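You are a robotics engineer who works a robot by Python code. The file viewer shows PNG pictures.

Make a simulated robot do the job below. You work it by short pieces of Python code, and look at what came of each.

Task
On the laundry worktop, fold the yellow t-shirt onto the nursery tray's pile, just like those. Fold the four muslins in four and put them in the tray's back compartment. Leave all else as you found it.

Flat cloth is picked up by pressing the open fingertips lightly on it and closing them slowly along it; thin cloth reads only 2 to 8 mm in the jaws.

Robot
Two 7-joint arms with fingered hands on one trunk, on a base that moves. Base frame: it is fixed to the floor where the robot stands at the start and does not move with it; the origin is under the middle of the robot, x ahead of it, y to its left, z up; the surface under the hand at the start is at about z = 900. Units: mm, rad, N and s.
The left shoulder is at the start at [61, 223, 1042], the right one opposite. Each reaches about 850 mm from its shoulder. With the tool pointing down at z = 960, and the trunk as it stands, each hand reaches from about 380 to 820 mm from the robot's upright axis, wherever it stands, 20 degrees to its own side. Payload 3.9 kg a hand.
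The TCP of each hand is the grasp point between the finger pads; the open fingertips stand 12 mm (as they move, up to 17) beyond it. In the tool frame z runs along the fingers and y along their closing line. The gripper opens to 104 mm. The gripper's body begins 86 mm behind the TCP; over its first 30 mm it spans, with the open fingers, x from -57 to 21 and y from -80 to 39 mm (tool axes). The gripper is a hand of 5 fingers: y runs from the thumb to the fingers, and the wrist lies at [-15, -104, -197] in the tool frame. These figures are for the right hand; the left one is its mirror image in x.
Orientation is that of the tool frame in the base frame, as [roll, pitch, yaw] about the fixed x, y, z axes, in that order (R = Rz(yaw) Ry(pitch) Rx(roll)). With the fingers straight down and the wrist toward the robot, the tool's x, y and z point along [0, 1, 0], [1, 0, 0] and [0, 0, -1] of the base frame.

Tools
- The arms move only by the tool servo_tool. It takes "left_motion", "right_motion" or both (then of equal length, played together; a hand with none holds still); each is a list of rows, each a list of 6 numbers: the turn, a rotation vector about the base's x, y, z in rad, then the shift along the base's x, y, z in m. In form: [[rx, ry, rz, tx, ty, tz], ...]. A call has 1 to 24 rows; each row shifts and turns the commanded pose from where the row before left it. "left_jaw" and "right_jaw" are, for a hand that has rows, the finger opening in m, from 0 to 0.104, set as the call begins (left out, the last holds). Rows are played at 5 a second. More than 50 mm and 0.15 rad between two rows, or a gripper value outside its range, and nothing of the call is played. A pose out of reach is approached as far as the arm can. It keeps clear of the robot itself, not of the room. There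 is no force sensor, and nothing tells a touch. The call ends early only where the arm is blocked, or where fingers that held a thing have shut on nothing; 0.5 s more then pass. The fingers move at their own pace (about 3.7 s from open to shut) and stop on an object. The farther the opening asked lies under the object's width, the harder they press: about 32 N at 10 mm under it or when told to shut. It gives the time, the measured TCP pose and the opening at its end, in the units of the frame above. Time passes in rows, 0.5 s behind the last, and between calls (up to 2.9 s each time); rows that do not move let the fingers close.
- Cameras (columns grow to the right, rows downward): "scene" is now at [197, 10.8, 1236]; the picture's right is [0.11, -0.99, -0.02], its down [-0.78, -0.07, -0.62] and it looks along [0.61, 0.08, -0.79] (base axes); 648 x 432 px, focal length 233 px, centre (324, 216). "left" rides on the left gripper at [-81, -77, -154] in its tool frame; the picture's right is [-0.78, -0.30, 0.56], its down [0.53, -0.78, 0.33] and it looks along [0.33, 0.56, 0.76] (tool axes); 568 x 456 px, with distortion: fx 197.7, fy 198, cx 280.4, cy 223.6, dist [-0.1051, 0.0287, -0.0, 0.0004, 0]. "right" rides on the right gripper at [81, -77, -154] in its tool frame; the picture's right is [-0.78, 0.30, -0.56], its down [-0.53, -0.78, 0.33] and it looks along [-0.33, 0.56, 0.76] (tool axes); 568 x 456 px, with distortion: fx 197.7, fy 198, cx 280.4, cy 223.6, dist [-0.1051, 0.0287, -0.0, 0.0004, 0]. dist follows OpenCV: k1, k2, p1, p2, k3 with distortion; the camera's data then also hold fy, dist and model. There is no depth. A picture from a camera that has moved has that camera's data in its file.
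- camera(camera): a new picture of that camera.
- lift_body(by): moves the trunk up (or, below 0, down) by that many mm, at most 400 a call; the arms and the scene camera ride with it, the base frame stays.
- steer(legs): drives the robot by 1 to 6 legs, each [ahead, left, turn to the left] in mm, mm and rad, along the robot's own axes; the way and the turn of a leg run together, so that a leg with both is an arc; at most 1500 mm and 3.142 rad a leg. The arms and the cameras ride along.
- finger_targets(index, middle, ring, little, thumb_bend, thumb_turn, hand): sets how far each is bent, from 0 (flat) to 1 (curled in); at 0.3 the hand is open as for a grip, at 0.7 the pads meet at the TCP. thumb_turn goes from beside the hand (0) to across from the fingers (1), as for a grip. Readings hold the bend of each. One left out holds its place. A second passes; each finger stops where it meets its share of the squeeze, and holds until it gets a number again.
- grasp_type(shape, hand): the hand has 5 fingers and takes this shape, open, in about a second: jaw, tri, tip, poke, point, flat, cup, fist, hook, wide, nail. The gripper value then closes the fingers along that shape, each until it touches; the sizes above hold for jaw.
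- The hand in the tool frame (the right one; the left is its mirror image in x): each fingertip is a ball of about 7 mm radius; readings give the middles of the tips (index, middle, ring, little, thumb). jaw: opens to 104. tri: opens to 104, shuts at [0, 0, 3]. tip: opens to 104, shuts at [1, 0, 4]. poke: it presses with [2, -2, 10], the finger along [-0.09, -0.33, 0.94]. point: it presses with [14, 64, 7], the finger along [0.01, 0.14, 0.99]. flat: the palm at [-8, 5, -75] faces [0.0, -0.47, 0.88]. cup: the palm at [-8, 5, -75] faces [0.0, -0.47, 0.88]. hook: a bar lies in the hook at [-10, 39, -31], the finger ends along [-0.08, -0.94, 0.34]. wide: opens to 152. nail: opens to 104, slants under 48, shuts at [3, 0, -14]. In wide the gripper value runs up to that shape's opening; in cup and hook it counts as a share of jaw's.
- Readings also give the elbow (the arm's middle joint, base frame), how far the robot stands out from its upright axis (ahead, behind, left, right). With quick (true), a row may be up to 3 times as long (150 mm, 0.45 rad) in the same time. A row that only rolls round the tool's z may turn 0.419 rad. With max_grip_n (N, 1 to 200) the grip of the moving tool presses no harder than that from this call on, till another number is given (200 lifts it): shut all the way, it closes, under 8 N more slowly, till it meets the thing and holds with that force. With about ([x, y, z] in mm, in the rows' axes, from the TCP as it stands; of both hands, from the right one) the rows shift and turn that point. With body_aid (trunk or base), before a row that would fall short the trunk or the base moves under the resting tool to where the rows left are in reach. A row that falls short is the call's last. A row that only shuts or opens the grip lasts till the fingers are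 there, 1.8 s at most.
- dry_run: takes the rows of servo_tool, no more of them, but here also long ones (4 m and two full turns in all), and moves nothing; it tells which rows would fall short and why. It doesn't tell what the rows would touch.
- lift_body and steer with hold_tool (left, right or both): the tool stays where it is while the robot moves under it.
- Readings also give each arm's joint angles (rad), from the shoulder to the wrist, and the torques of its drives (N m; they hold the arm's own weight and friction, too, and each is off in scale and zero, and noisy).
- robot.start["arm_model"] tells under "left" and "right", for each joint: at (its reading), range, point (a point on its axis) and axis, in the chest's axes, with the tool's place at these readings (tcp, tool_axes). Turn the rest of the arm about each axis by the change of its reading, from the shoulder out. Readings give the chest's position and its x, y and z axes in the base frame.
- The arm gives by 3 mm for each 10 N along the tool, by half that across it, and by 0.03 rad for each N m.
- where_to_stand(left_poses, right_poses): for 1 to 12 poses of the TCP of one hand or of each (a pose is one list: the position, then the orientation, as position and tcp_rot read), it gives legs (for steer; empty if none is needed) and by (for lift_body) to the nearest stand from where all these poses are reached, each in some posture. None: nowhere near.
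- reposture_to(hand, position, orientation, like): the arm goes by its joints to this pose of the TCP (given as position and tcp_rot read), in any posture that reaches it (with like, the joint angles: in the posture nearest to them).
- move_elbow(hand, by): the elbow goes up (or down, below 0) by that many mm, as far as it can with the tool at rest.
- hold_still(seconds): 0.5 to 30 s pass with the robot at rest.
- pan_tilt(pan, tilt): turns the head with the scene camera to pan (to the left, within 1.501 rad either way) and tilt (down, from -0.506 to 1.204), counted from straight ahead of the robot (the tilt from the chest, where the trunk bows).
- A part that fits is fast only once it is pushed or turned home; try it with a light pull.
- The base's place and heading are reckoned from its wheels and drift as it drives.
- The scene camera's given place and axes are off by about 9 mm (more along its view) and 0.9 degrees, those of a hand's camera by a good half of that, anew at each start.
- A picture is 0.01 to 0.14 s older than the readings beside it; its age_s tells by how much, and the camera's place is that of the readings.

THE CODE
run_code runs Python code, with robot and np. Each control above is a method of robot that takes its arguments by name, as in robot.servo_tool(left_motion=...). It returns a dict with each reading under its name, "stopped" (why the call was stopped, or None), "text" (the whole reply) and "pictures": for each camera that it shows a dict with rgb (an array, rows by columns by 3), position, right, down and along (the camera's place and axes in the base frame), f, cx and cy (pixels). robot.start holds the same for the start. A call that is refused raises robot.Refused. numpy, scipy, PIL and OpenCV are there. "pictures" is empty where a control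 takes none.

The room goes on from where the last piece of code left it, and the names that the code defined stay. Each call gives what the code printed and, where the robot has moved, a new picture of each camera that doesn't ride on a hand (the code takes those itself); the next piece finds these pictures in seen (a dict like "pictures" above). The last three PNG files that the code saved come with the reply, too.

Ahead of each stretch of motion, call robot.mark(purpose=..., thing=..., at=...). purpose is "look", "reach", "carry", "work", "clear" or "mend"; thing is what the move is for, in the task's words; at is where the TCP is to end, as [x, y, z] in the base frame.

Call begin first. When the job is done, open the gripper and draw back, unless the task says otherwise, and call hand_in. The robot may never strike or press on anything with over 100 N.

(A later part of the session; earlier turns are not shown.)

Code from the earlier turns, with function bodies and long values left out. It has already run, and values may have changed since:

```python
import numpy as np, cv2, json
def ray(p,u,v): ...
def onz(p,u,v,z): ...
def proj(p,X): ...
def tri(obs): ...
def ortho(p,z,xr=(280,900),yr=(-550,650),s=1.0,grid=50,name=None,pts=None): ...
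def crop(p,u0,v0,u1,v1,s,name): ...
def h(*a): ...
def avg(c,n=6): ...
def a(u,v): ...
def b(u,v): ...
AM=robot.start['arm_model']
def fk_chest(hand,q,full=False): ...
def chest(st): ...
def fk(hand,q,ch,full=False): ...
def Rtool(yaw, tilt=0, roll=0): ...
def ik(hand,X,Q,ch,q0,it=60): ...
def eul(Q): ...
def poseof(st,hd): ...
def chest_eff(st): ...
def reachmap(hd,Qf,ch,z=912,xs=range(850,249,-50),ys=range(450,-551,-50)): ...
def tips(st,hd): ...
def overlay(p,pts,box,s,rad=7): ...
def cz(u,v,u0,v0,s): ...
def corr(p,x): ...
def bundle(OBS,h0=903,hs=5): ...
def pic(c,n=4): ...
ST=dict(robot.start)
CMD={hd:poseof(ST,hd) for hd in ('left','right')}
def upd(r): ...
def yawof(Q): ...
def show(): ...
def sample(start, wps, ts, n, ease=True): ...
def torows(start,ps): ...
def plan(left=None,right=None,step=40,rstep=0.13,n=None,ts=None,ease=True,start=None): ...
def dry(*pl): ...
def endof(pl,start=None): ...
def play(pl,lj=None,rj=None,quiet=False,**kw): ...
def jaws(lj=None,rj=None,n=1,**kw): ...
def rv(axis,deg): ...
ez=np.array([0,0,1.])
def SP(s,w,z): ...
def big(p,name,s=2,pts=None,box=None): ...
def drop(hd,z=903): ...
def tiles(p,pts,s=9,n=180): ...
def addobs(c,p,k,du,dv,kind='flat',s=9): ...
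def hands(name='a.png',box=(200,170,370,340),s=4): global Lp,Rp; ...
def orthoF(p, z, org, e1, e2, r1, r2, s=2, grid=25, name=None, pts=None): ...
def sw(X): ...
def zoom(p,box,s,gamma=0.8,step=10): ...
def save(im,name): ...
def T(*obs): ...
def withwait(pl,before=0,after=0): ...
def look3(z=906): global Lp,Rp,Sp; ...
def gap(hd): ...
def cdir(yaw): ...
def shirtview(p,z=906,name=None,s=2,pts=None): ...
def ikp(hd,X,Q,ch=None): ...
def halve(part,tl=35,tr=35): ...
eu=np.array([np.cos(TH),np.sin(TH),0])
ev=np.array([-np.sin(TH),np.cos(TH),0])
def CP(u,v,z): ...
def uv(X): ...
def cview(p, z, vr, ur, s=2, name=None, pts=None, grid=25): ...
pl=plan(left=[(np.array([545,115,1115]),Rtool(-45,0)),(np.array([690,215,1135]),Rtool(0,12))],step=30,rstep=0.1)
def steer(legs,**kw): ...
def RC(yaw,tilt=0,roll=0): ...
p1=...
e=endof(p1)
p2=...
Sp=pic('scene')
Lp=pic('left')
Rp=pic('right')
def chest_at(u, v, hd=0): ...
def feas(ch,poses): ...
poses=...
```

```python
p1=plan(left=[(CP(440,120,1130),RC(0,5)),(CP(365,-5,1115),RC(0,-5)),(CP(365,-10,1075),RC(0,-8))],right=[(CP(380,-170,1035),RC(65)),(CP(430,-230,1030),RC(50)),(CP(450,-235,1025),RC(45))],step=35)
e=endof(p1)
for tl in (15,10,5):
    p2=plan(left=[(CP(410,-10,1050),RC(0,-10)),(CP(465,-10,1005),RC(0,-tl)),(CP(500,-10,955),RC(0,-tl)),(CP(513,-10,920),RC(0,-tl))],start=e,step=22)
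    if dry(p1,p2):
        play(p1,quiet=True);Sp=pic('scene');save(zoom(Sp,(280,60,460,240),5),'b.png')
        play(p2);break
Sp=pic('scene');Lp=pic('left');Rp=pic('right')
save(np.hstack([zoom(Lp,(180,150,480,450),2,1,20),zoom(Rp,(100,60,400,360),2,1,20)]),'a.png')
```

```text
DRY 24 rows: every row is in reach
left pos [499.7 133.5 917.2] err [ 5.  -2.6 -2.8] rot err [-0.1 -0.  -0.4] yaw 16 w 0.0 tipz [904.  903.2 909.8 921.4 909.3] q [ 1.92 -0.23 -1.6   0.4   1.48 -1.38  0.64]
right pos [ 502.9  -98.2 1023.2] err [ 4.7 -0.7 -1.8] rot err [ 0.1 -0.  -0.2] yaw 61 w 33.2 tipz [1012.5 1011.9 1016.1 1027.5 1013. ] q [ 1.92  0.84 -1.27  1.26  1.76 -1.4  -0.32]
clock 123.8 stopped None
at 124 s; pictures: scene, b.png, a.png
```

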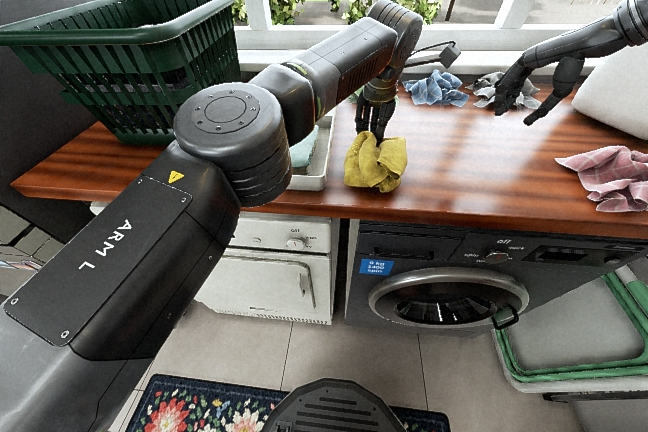

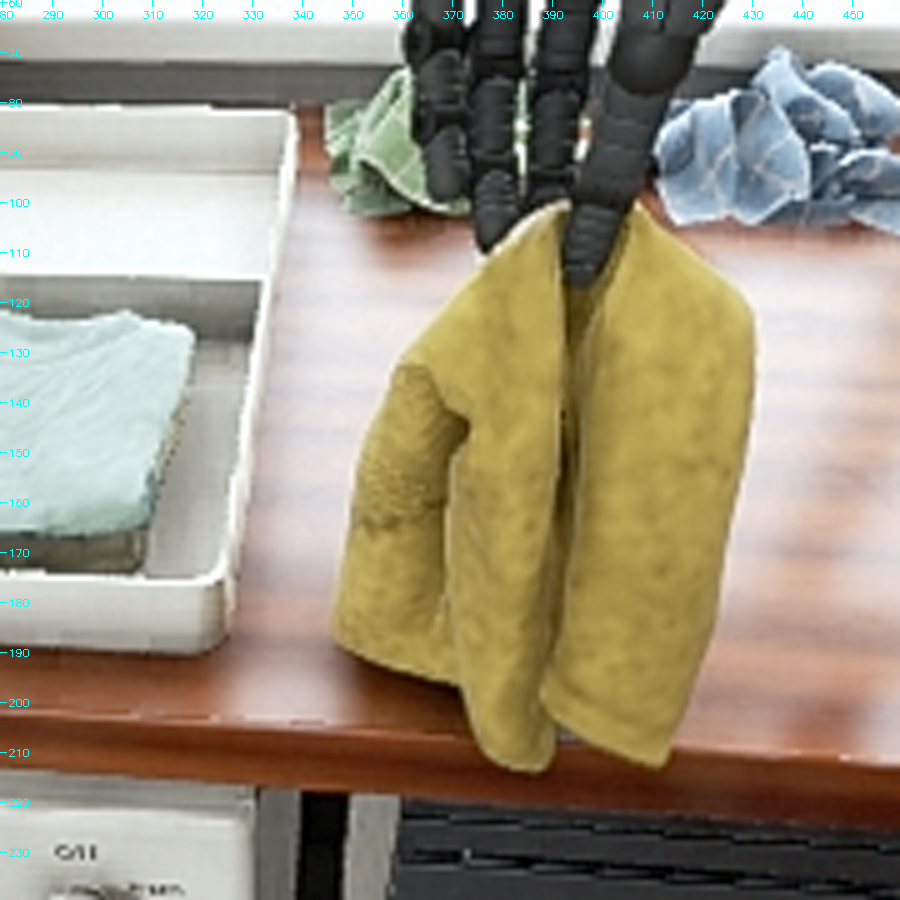

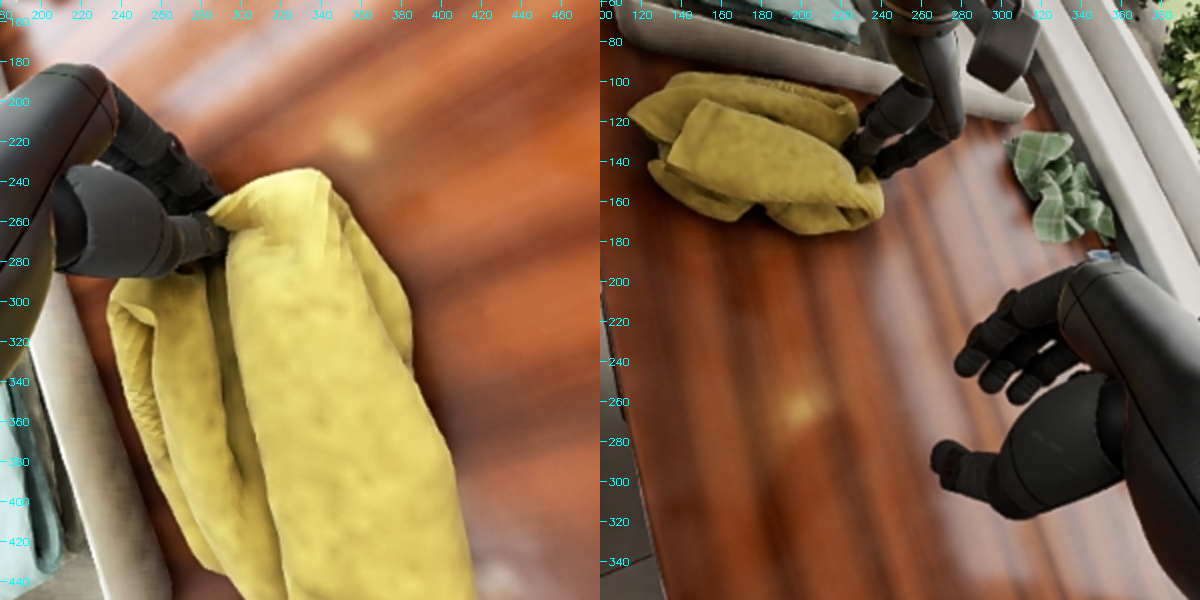

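```python
robot.mark(purpose='clear',thing='folded yellow t-shirt',at=[float(v) for v in CP(500,50,1010)])
pl=withwait(plan(left=[(CP(524,-10,924),RC(0,-12)),(CP(528,-5,975),RC(-5,-5)),(CP(490,60,1015),RC(-35,0))],step=22),2)
if dry(pl): play(pl,lj=34)
def lookC(z,vr,ur,s=2,sb=None):
    global Sp,Lp,Rp
    Sp=pic('scene');Lp=pic('left');Rp=pic('right');pts=drop('left')+drop('right')
    sb=sb or s
    save(np.hstack([cview(p,z,vr,ur,s=sb,pts=pts) for p in (Lp,Sp,Rp)]),'a.png')
lookC(915,(-120,120),(300,580))
save(np.hstack([zoom(Lp,(230,150,530,450),2,1,20),zoom(Rp,(80,30,380,330),2,1,20)]),'b.png');save(zoom(Sp,(320,110,440,210),8),'c.png')
```

```text
DRY 11 rows: every row is in reach
left pos [ 456.9  194.8 1011.6] err [ 4.1 -1.9 -3.4] rot err [-0.2  0.1 -0.3] yaw -19 w 34.4 tipz [1000.3 1000.  1003.7 1016.4 1001.2] q [ 2.03  0.3  -1.51  1.13  1.6  -1.18  0.25]
right pos [ 502.9  -98.2 1023.2] err [ 4.7 -0.7 -1.8] rot err [ 0.1 -0.  -0.2] yaw 61 w 33.2 tipz [1012.5 1011.9 1016.1 1027.5 1013. ] q [ 1.92  0.84 -1.27  1.26  1.76 -1.4  -0.32]
clock 127.9 stopped None
at 128 s; pictures: scene, a.png, b.png, c.png
```

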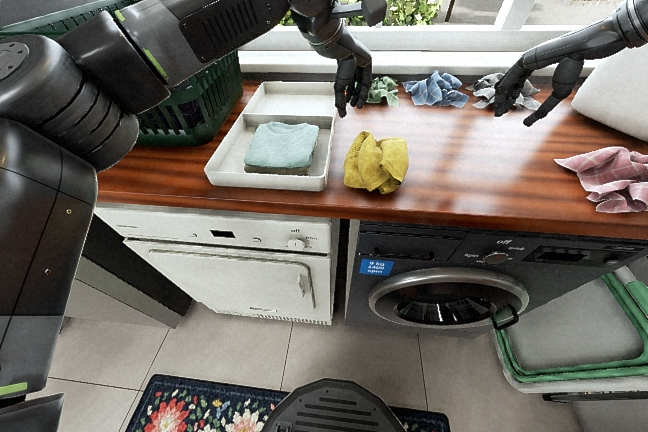

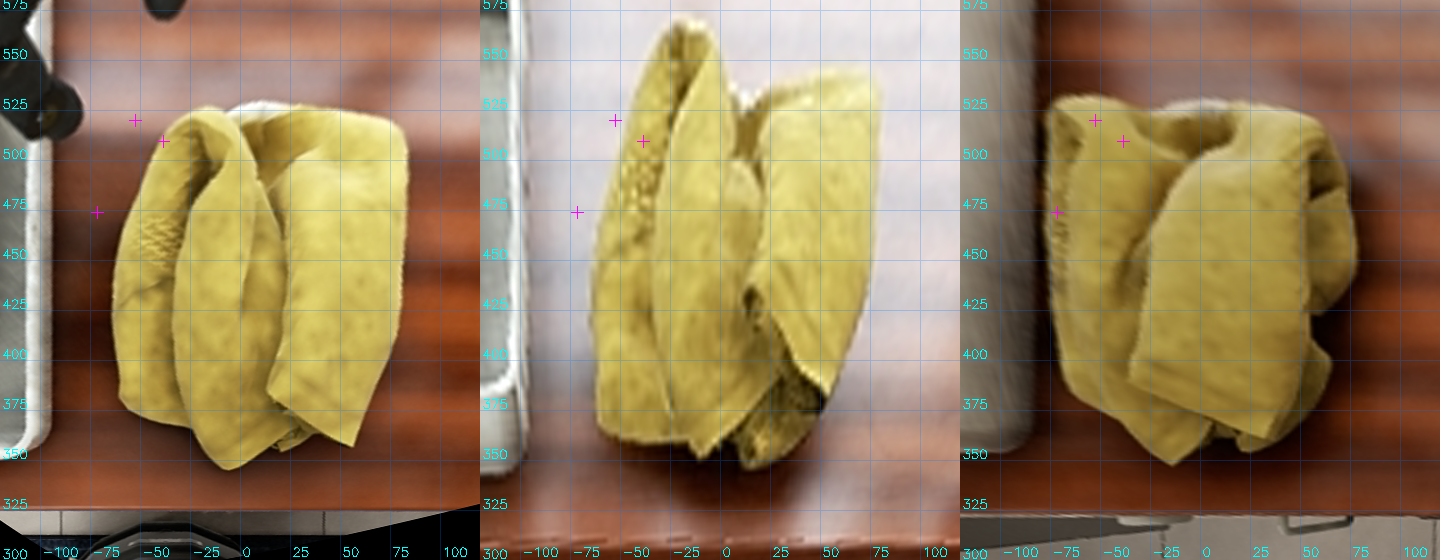

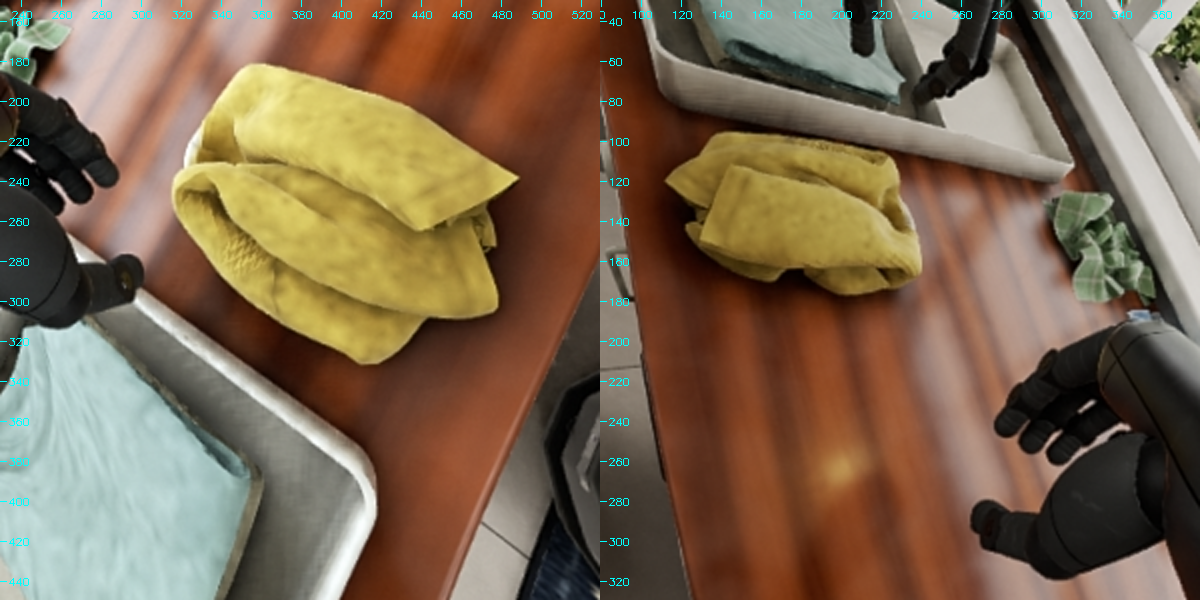

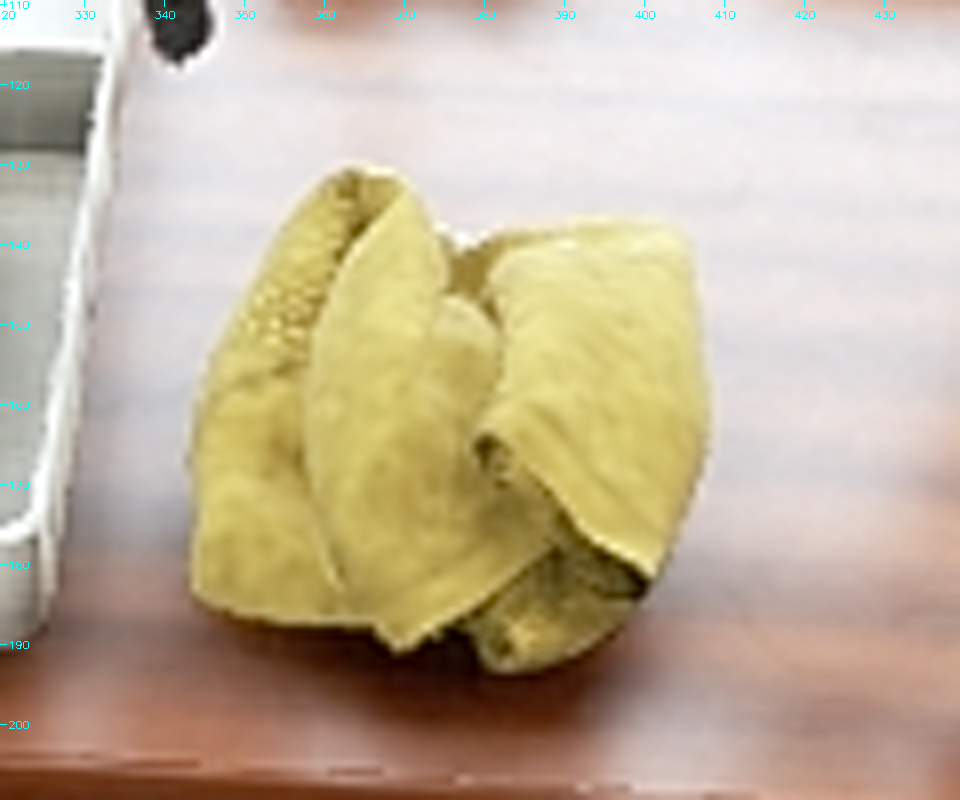

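```python
save(zoom(Lp,(300,165,505,345),6),'a.png');save(zoom(Rp,(100,80,260,190),8),'b.png')
```

```text
at 128 s; pictures: a.png, b.png
```

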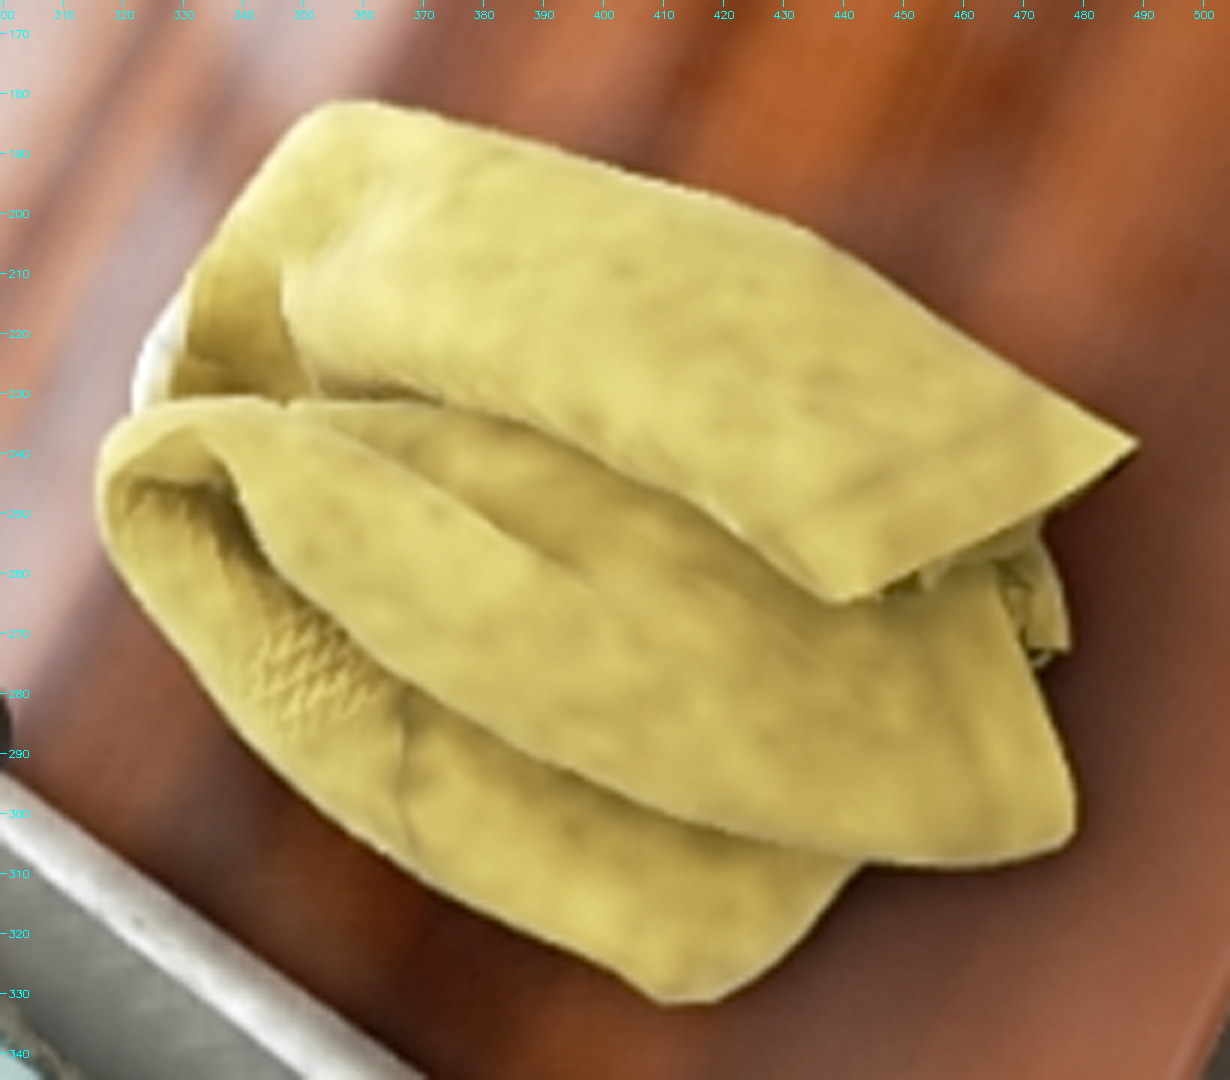

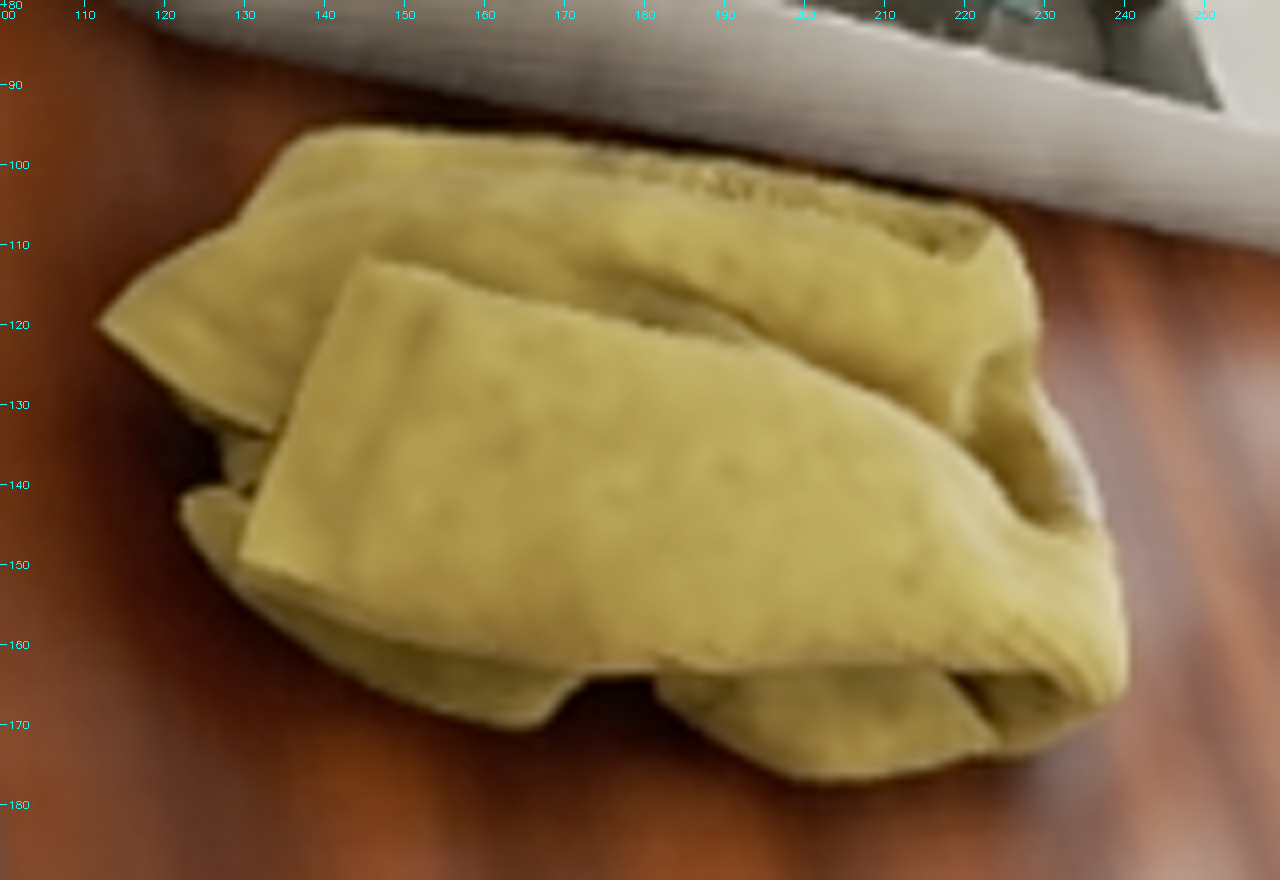

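```python
for n,o in {'hemR':[(Lp,489,238),(Rp,129.5,149),(Sp,401,182)],'lobe':[(Lp,438,265),(Rp,145.5,111.5),(Sp,379,164)],'hemL':[(Lp,478,302),(Rp,112,120),(Sp,369,190.5)],'foldL':[(Lp,320,237),(Rp,224,108),(Sp,365,130)],'foldR':[(Lp,354,181),(Rp,240,166),(Sp,405,138)],'shL':[(Lp,410,331),(Rp,139,96),(Sp,344,184)],'shR':[(Lp,477,273),(Rp,122,142),(Sp,383,192)]}.items():
    X,e=T(*o);print(n,uv(X),e)
```

```text
hemR [359. -48. 935.] [1.2, 0.5, 1.1]
lobe [384.  -4. 955.] [1.4, 1.2, 0.5]
hemL [347.   9. 921.] [2.9, 0.4, 2.7]
foldL [497.  20. 960.] [3.4, 1.1, 2.6]
foldR [506. -72. 936.] [0.8, 0.8, 1.4]
shL [382.  62. 910.] [1.8, 7.5, 6.7]
shR [354. -19. 912.] [1.9, 0.4, 1.7]
at 128 s; pictures: none, as the robot has not moved
```

```python
robot.mark(purpose='reach',thing='folded yellow t-shirt, both ends of its fold',at=[float(v) for v in CP(497,20,945)])
QLg=RC(-18,0,-22);QRg=RC(22,-10,6)
off=np.array([-4.5,1.5,2])  # the tools stand this far from their aims at this stand
p1=plan(left=[(CP(497,35,985)+off,QLg),(CP(497,21,946)+off,QLg)],right=[(CP(497,-75,975)+off,RC(25,-8,6)),(CP(499,-60,919)+off,QRg)],step=25)
if dry(p1): play(p1,lj=34,rj=36)
hands();Sp=pic('scene');save(zoom(Sp,(320,90,440,210),8),'c.png')
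```

```text
DRY 12 rows: every row is in reach
left pos [471.1 160.3 945.1] err [ 5.  -2.5 -2.9] rot err [-0.1  0.   0. ] yaw -1 w 34.4 tipz [936.4 929.6 927.2 933.2 934.9] q [ 1.87  0.35 -1.52  1.21  1.56 -0.96  0.71]
right pos [496.1  84.1 919.1] err [ 5.1 -1.6 -1.9] rot err [-0.2  0.1 -0.4] yaw 39 w 36.4 tipz [904.8 902.4 904.5 915.3 913.5] q [ 1.84  0.42 -1.45  1.12  1.51 -1.27  0.36]
clock 131.3 stopped None
at 131 s; pictures: scene, a.png, c.png
```

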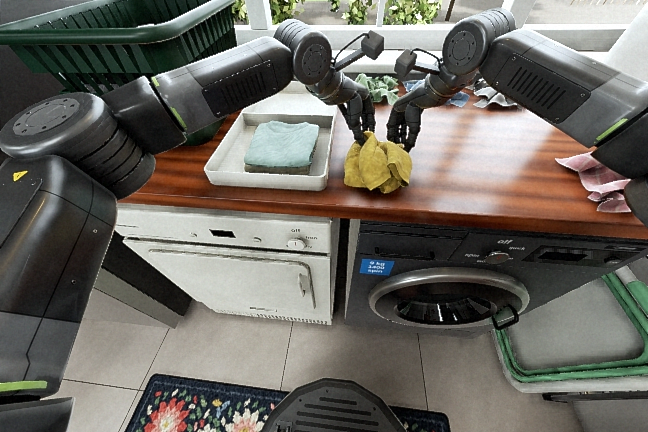

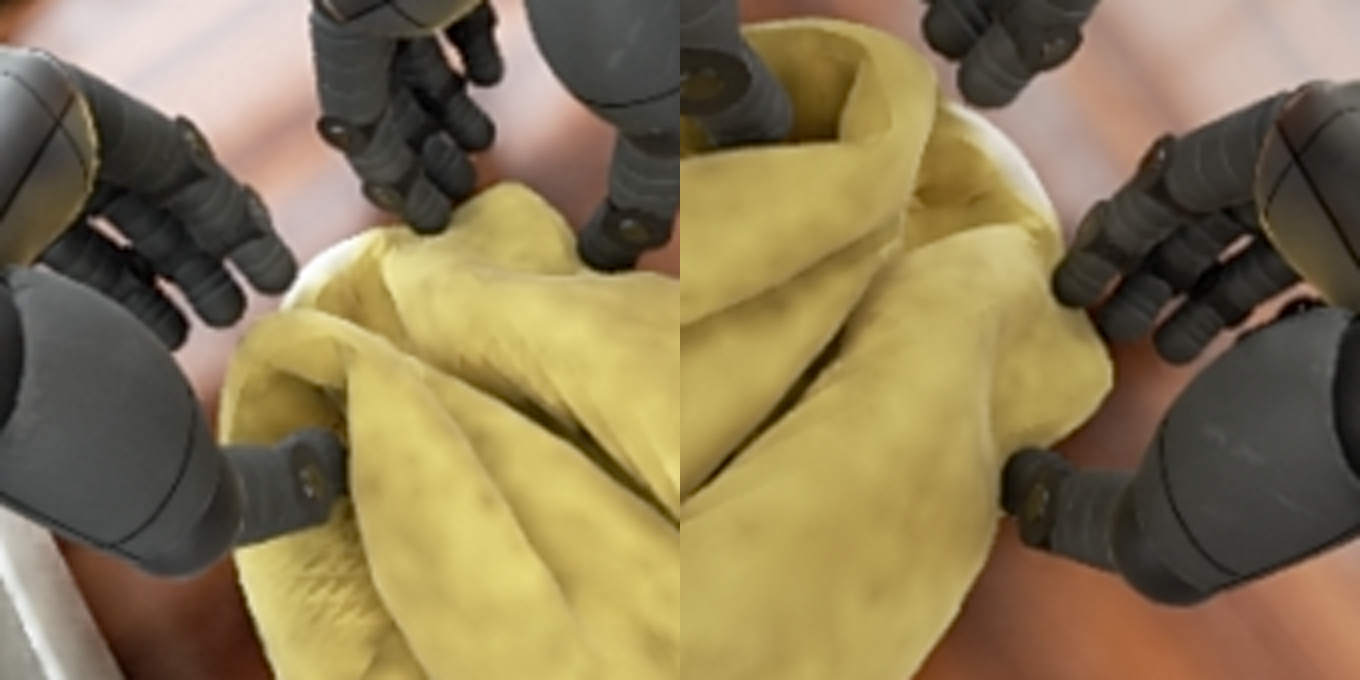

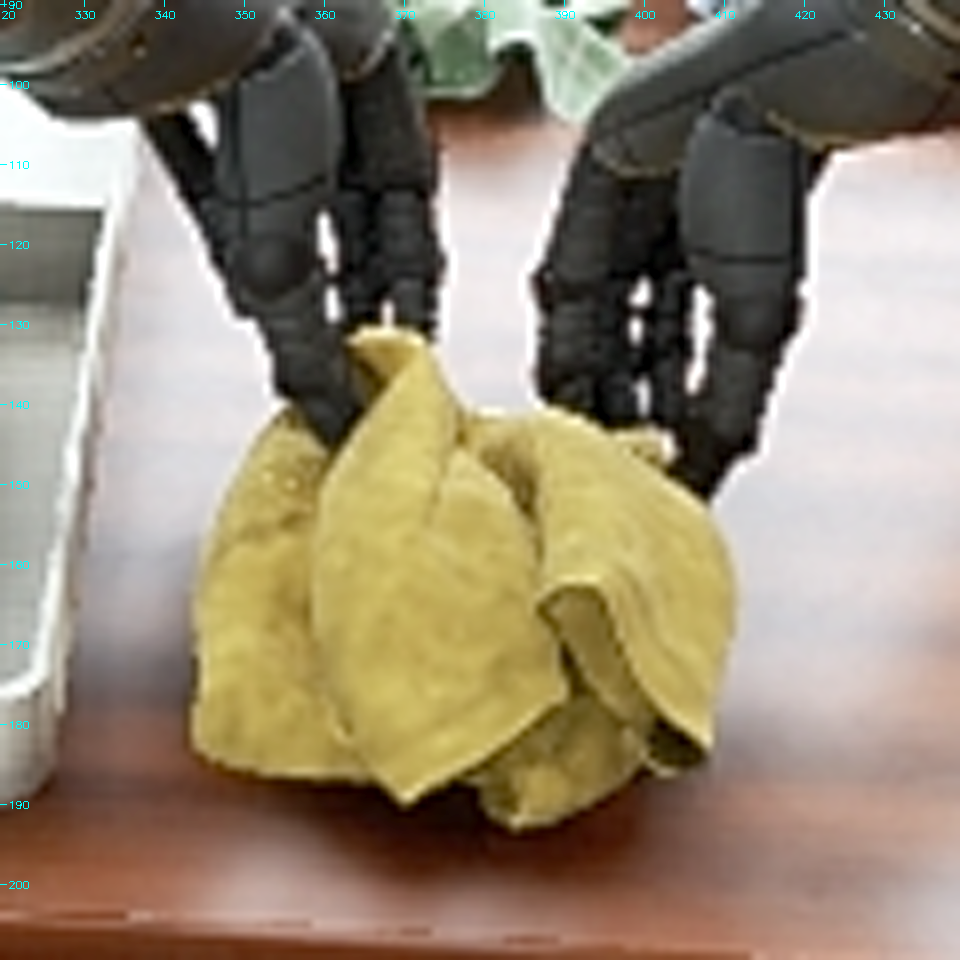

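```python
play(withwait(plan(left=[(CP(500,19,944)+off,QLg)],right=[(CP(498,-60,916)+off,QRg)],n=6,ease=False),0,3),lj=0,rj=0,max_grip_n=16,quiet=True);print(gap('left'),gap('right'));hands('b.png')
robot.mark(purpose='carry',thing='folded yellow t-shirt',at=[float(v) for v in CP(402,270,955)])
pl=plan(left=[(CP(492,42,962)+off,RC(-18,0,-18)),(CP(465,50,1020)+off,RC(-18,0,-12)),(CP(440,52,1095)+off,RC(-18,3,-10))],right=[(CP(492,-72,955)+off,RC(20,-6,8)),(CP(465,-72,1020)+off,RC(18,0,10)),(CP(440,-72,1095)+off,RC(18,3,10))],step=25)
if dry(pl): play(pl)
print(gap('left'),gap('right'))
Sp=pic('scene');Lp=pic('left');Rp=pic('right');save(zoom(Sp,(320,40,470,200),6),'c.png');save(np.hstack([zoom(Lp,(200,150,500,450),2,1,20),zoom(Rp,(80,150,380,450),2,1,20)]),'a.png')
```

```text
[13.9 15.4] [15.1  7. ]
DRY 10 rows: every row is in reach
left pos [ 407.8  172.3 1095.4] err [ 5.2 -4.  -1.6] rot err [-0.3  0.2 -0.1] yaw -1 w 0.0 tipz [1085.2 1081.9 1082.6 1093.  1083.3] q [ 2.18  0.39 -1.48  1.35  1.58 -1.26  0.78]
right pos [ 441.7   56.8 1094.8] err [ 3.9 -0.6 -2.2] rot err [-0.1  0.1 -0.1] yaw 34 w 0.0 tipz [1084.6 1082.  1082.8 1092.1 1083. ] q [ 2.09  0.6  -1.34  1.44  1.55 -1.36  0.64]
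clock 137.7 stopped None
[13.9 15.4] [15.   7.8]
at 139 s; pictures: scene, b.png, c.png, a.png
```

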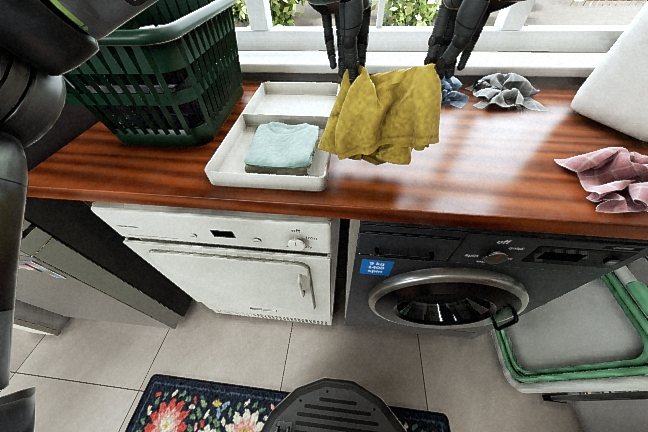

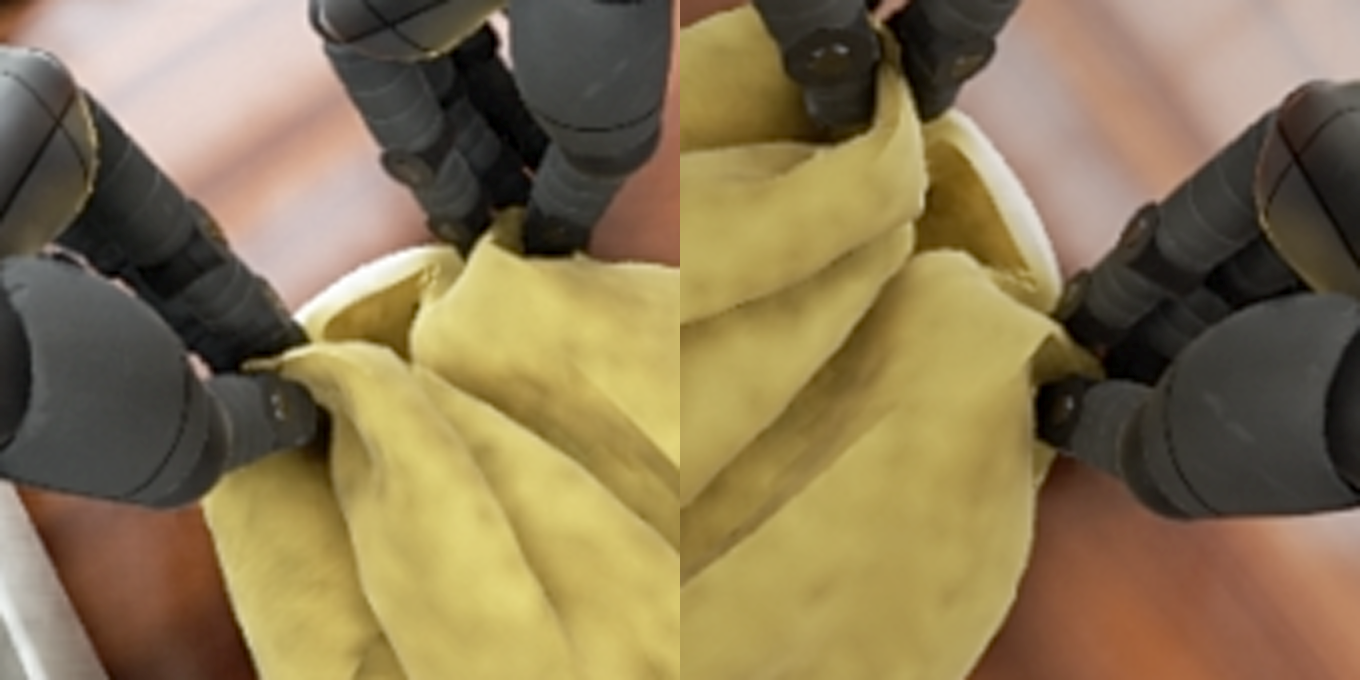

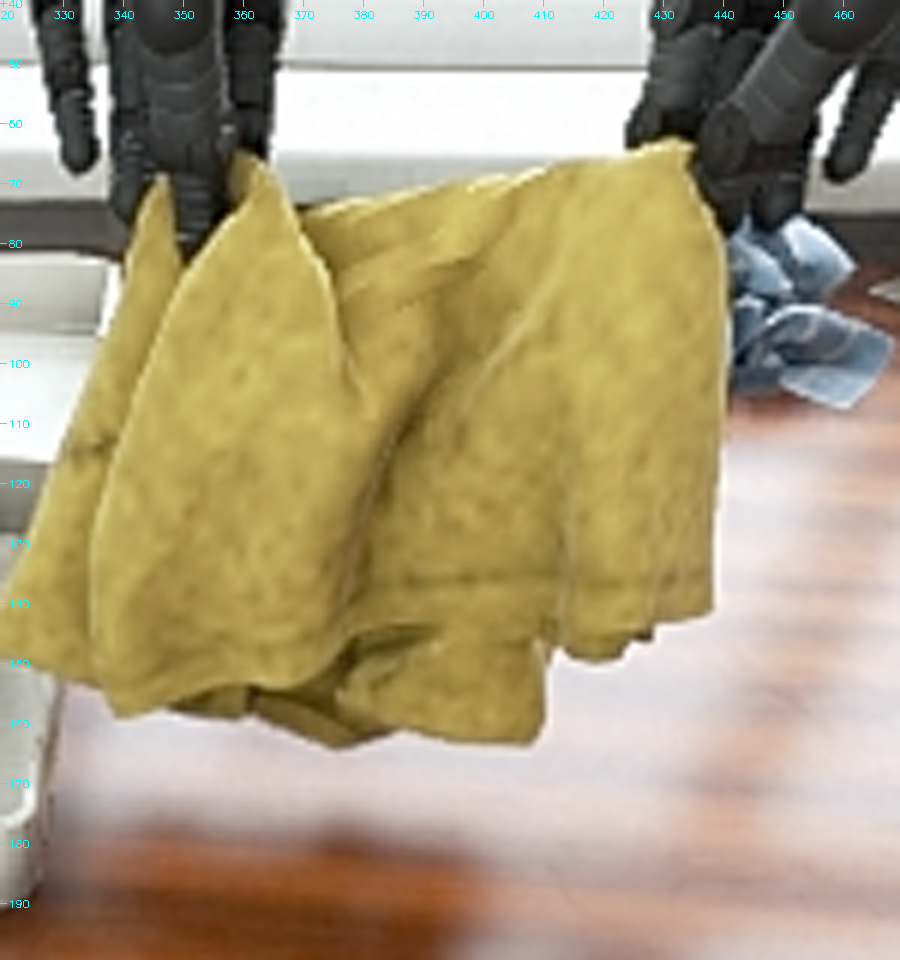

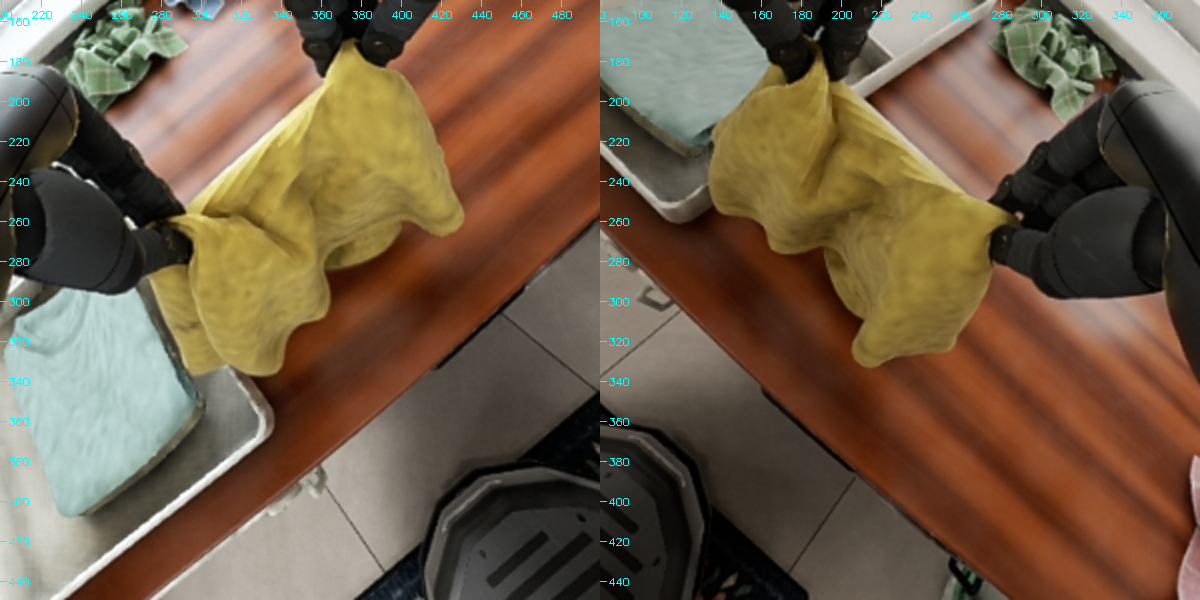

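```python
def vview(p,u,vr,zr,s=3,name=None,grid=25):
    W=int((vr[1]-vr[0])*s);H=int((zr[1]-zr[0])*s)
    A,B=np.meshgrid(vr[1]-np.arange(W)/s,zr[1]-np.arange(H)/s)
    X=u*eu+A[...,None]*ev+B[...,None]*ez
    m=np.nan_to_num(proj(p,X),nan=-10).astype(np.float32)
    im=cv2.remap(np.ascontiguousarray(p['rgb']),m[...,0],m[...,1],cv2.INTER_CUBIC);ov=im.copy();tx=[]
    for v in range(int(np.ceil(vr[0]/grid)*grid),int(vr[1])+1,grid):
        c=int((vr[1]-v)*s);cv2.line(ov,(c,0),(c,H),(0,120,255),1);tx.append((v,(c+2,H-4)))
    for v in range(int(np.ceil(zr[0]/grid)*grid),int(zr[1])+1,grid):
        c=int((zr[1]-v)*s);cv2.line(ov,(0,c),(W,c),(0,120,255),1);tx.append((v,(2,c-2)))
    im=cv2.addWeighted(im,0.75,ov,0.25,0)
    for v,xy in tx: cv2.putText(im,str(v),xy,0,0.42,(0,255,255),1)
    if name: save(im,name)
    return im
vview(pic('scene',8),440,(-130,130),(890,1130),4,'a.png');print(uv(poseof(ST,'left')[0]),uv(poseof(ST,'right')[0]))
```

```text
[ 440.   49. 1095.] [ 440.  -71. 1095.]
at 139 s; pictures: a.png
```

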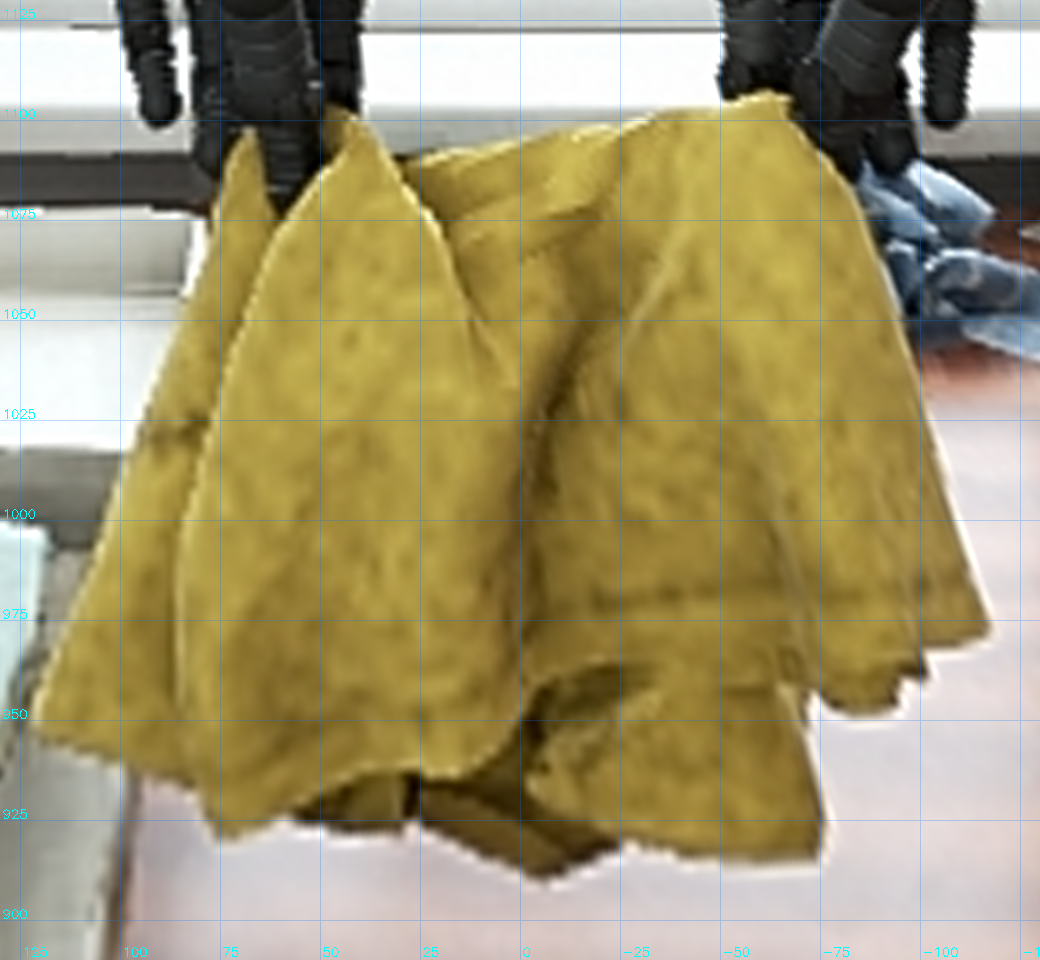

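```python
robot.mark(purpose='mend',thing='yellow t-shirt',at=[float(v) for v in CP(522,-66,922)])
def resync():
    for hd in CMD: CMD[hd]=poseof(ST,hd)
pl=plan(left=[(CP(400,-10,1095)+off,RC(-18,3,-10))],right=[(CP(400,-129,1095)+off,RC(18,3,10))],step=25)
if dry(pl):
    play(pl,quiet=True)
    steer([[145,-125,0]],hold_tool='both')
print(uv(poseof(ST,'left')[0]),uv(poseof(ST,'right')[0]),uv(np.r_[ST['robot x, y, heading'][:2],0]))
```

```text
DRY 4 rows: every row is in reach
base [-164.6     -9.9      0.291] -> [  7.9   -91.7     0.288] None
left pos [ 385.1  101.5 1094.1] err [ 3.2 -4.  -2.9] rot err [-0.3  0.1  0.2] yaw -1 w 0.0 tipz [1083.9 1080.6 1081.3 1091.7 1082. ] q [ 2.39  0.79 -1.38  2.12  1.73 -1.4   1.19]
right pos [ 417.9  -11.4 1094.5] err [ 2.2 -2.8 -2.5] rot err [-0.3  0.   0. ] yaw 34 w 0.0 tipz [1084.3 1081.7 1082.6 1091.9 1082.7] q [ 2.29  0.66 -1.26  2.09  1.65 -1.5   1.28]
clock 145.0 stopped None
[ 398.  -12. 1094.] [ 397. -130. 1094.] [-18. -90.   0.]
at 145 s; pictures: scene
```

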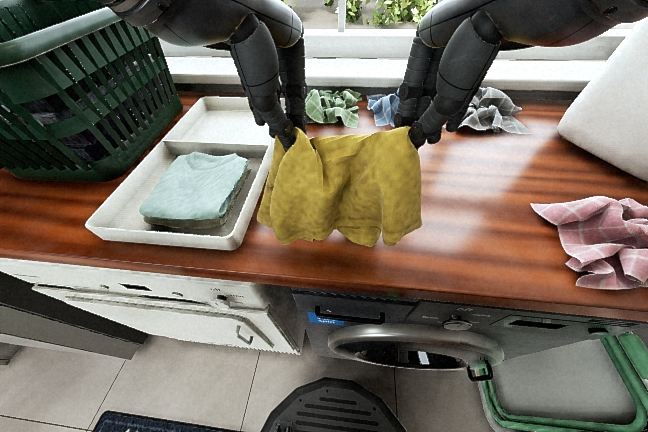

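```python
off=np.array([-2.5,3,2])
path=[(352,1088,3),(392,1052,-3),(455,1005,-12),(498,955,-18),(520,926,-20)]
pl=plan(left=[(CP(u,-56,z)+off,RC(-18,t,-8)) for u,z,t in path],right=[(CP(u,-173,z)+off,RC(18,t,8)) for u,z,t in path],step=24)
e=endof(pl)
p2=withwait(plan(left=[(CP(535,-50,935)+off,RC(-18,-15,-8)),(CP(530,-30,990),RC(-22,-5,-5)),(CP(470,20,1030),RC(-25,0,0))],right=[(CP(535,-180,935)+off,RC(18,-15,8)),(CP(530,-200,990),RC(22,-5,5)),(CP(470,-250,1030),RC(25,0,0))],start=e,step=25),0)
if dry(pl,p2):
    play(pl,quiet=True);jaws(lj=30,rj=30,n=2,quiet=True);play(p2)
lookC(912,(-260,20),(300,580),s=1.7)
save(np.hstack([zoom(Lp,(230,130,560,450),2,1,20),zoom(Rp,(20,130,350,450),2,1,20)]),'b.png');save(zoom(Sp,(260,140,430,280),7),'c.png')
```

```text
DRY 23 rows: every row is in reach
left pos [ 448.3  149.2 1025.5] err [ 3.3 -3.5 -4.5] rot err [-0.1 -0.2  0.3] yaw -8 w 29.6 tipz [1014.7 1014.8 1018.1 1029.8 1015.2] q [ 2.24  0.78 -1.52  2.02  1.56 -1.33  0.87]
right pos [ 523.9 -110.3 1025.9] err [ 2.3 -4.1 -4.1] rot err [-0.1 -0.3 -0.1] yaw 41 w 30.8 tipz [1014.7 1015.7 1019.1 1030.6 1015.3] q [ 2.1   0.95 -1.34  2.05  1.55 -1.43  0.71]
clock 153.8 stopped None
at 154 s; pictures: scene, a.png, b.png, c.png
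```

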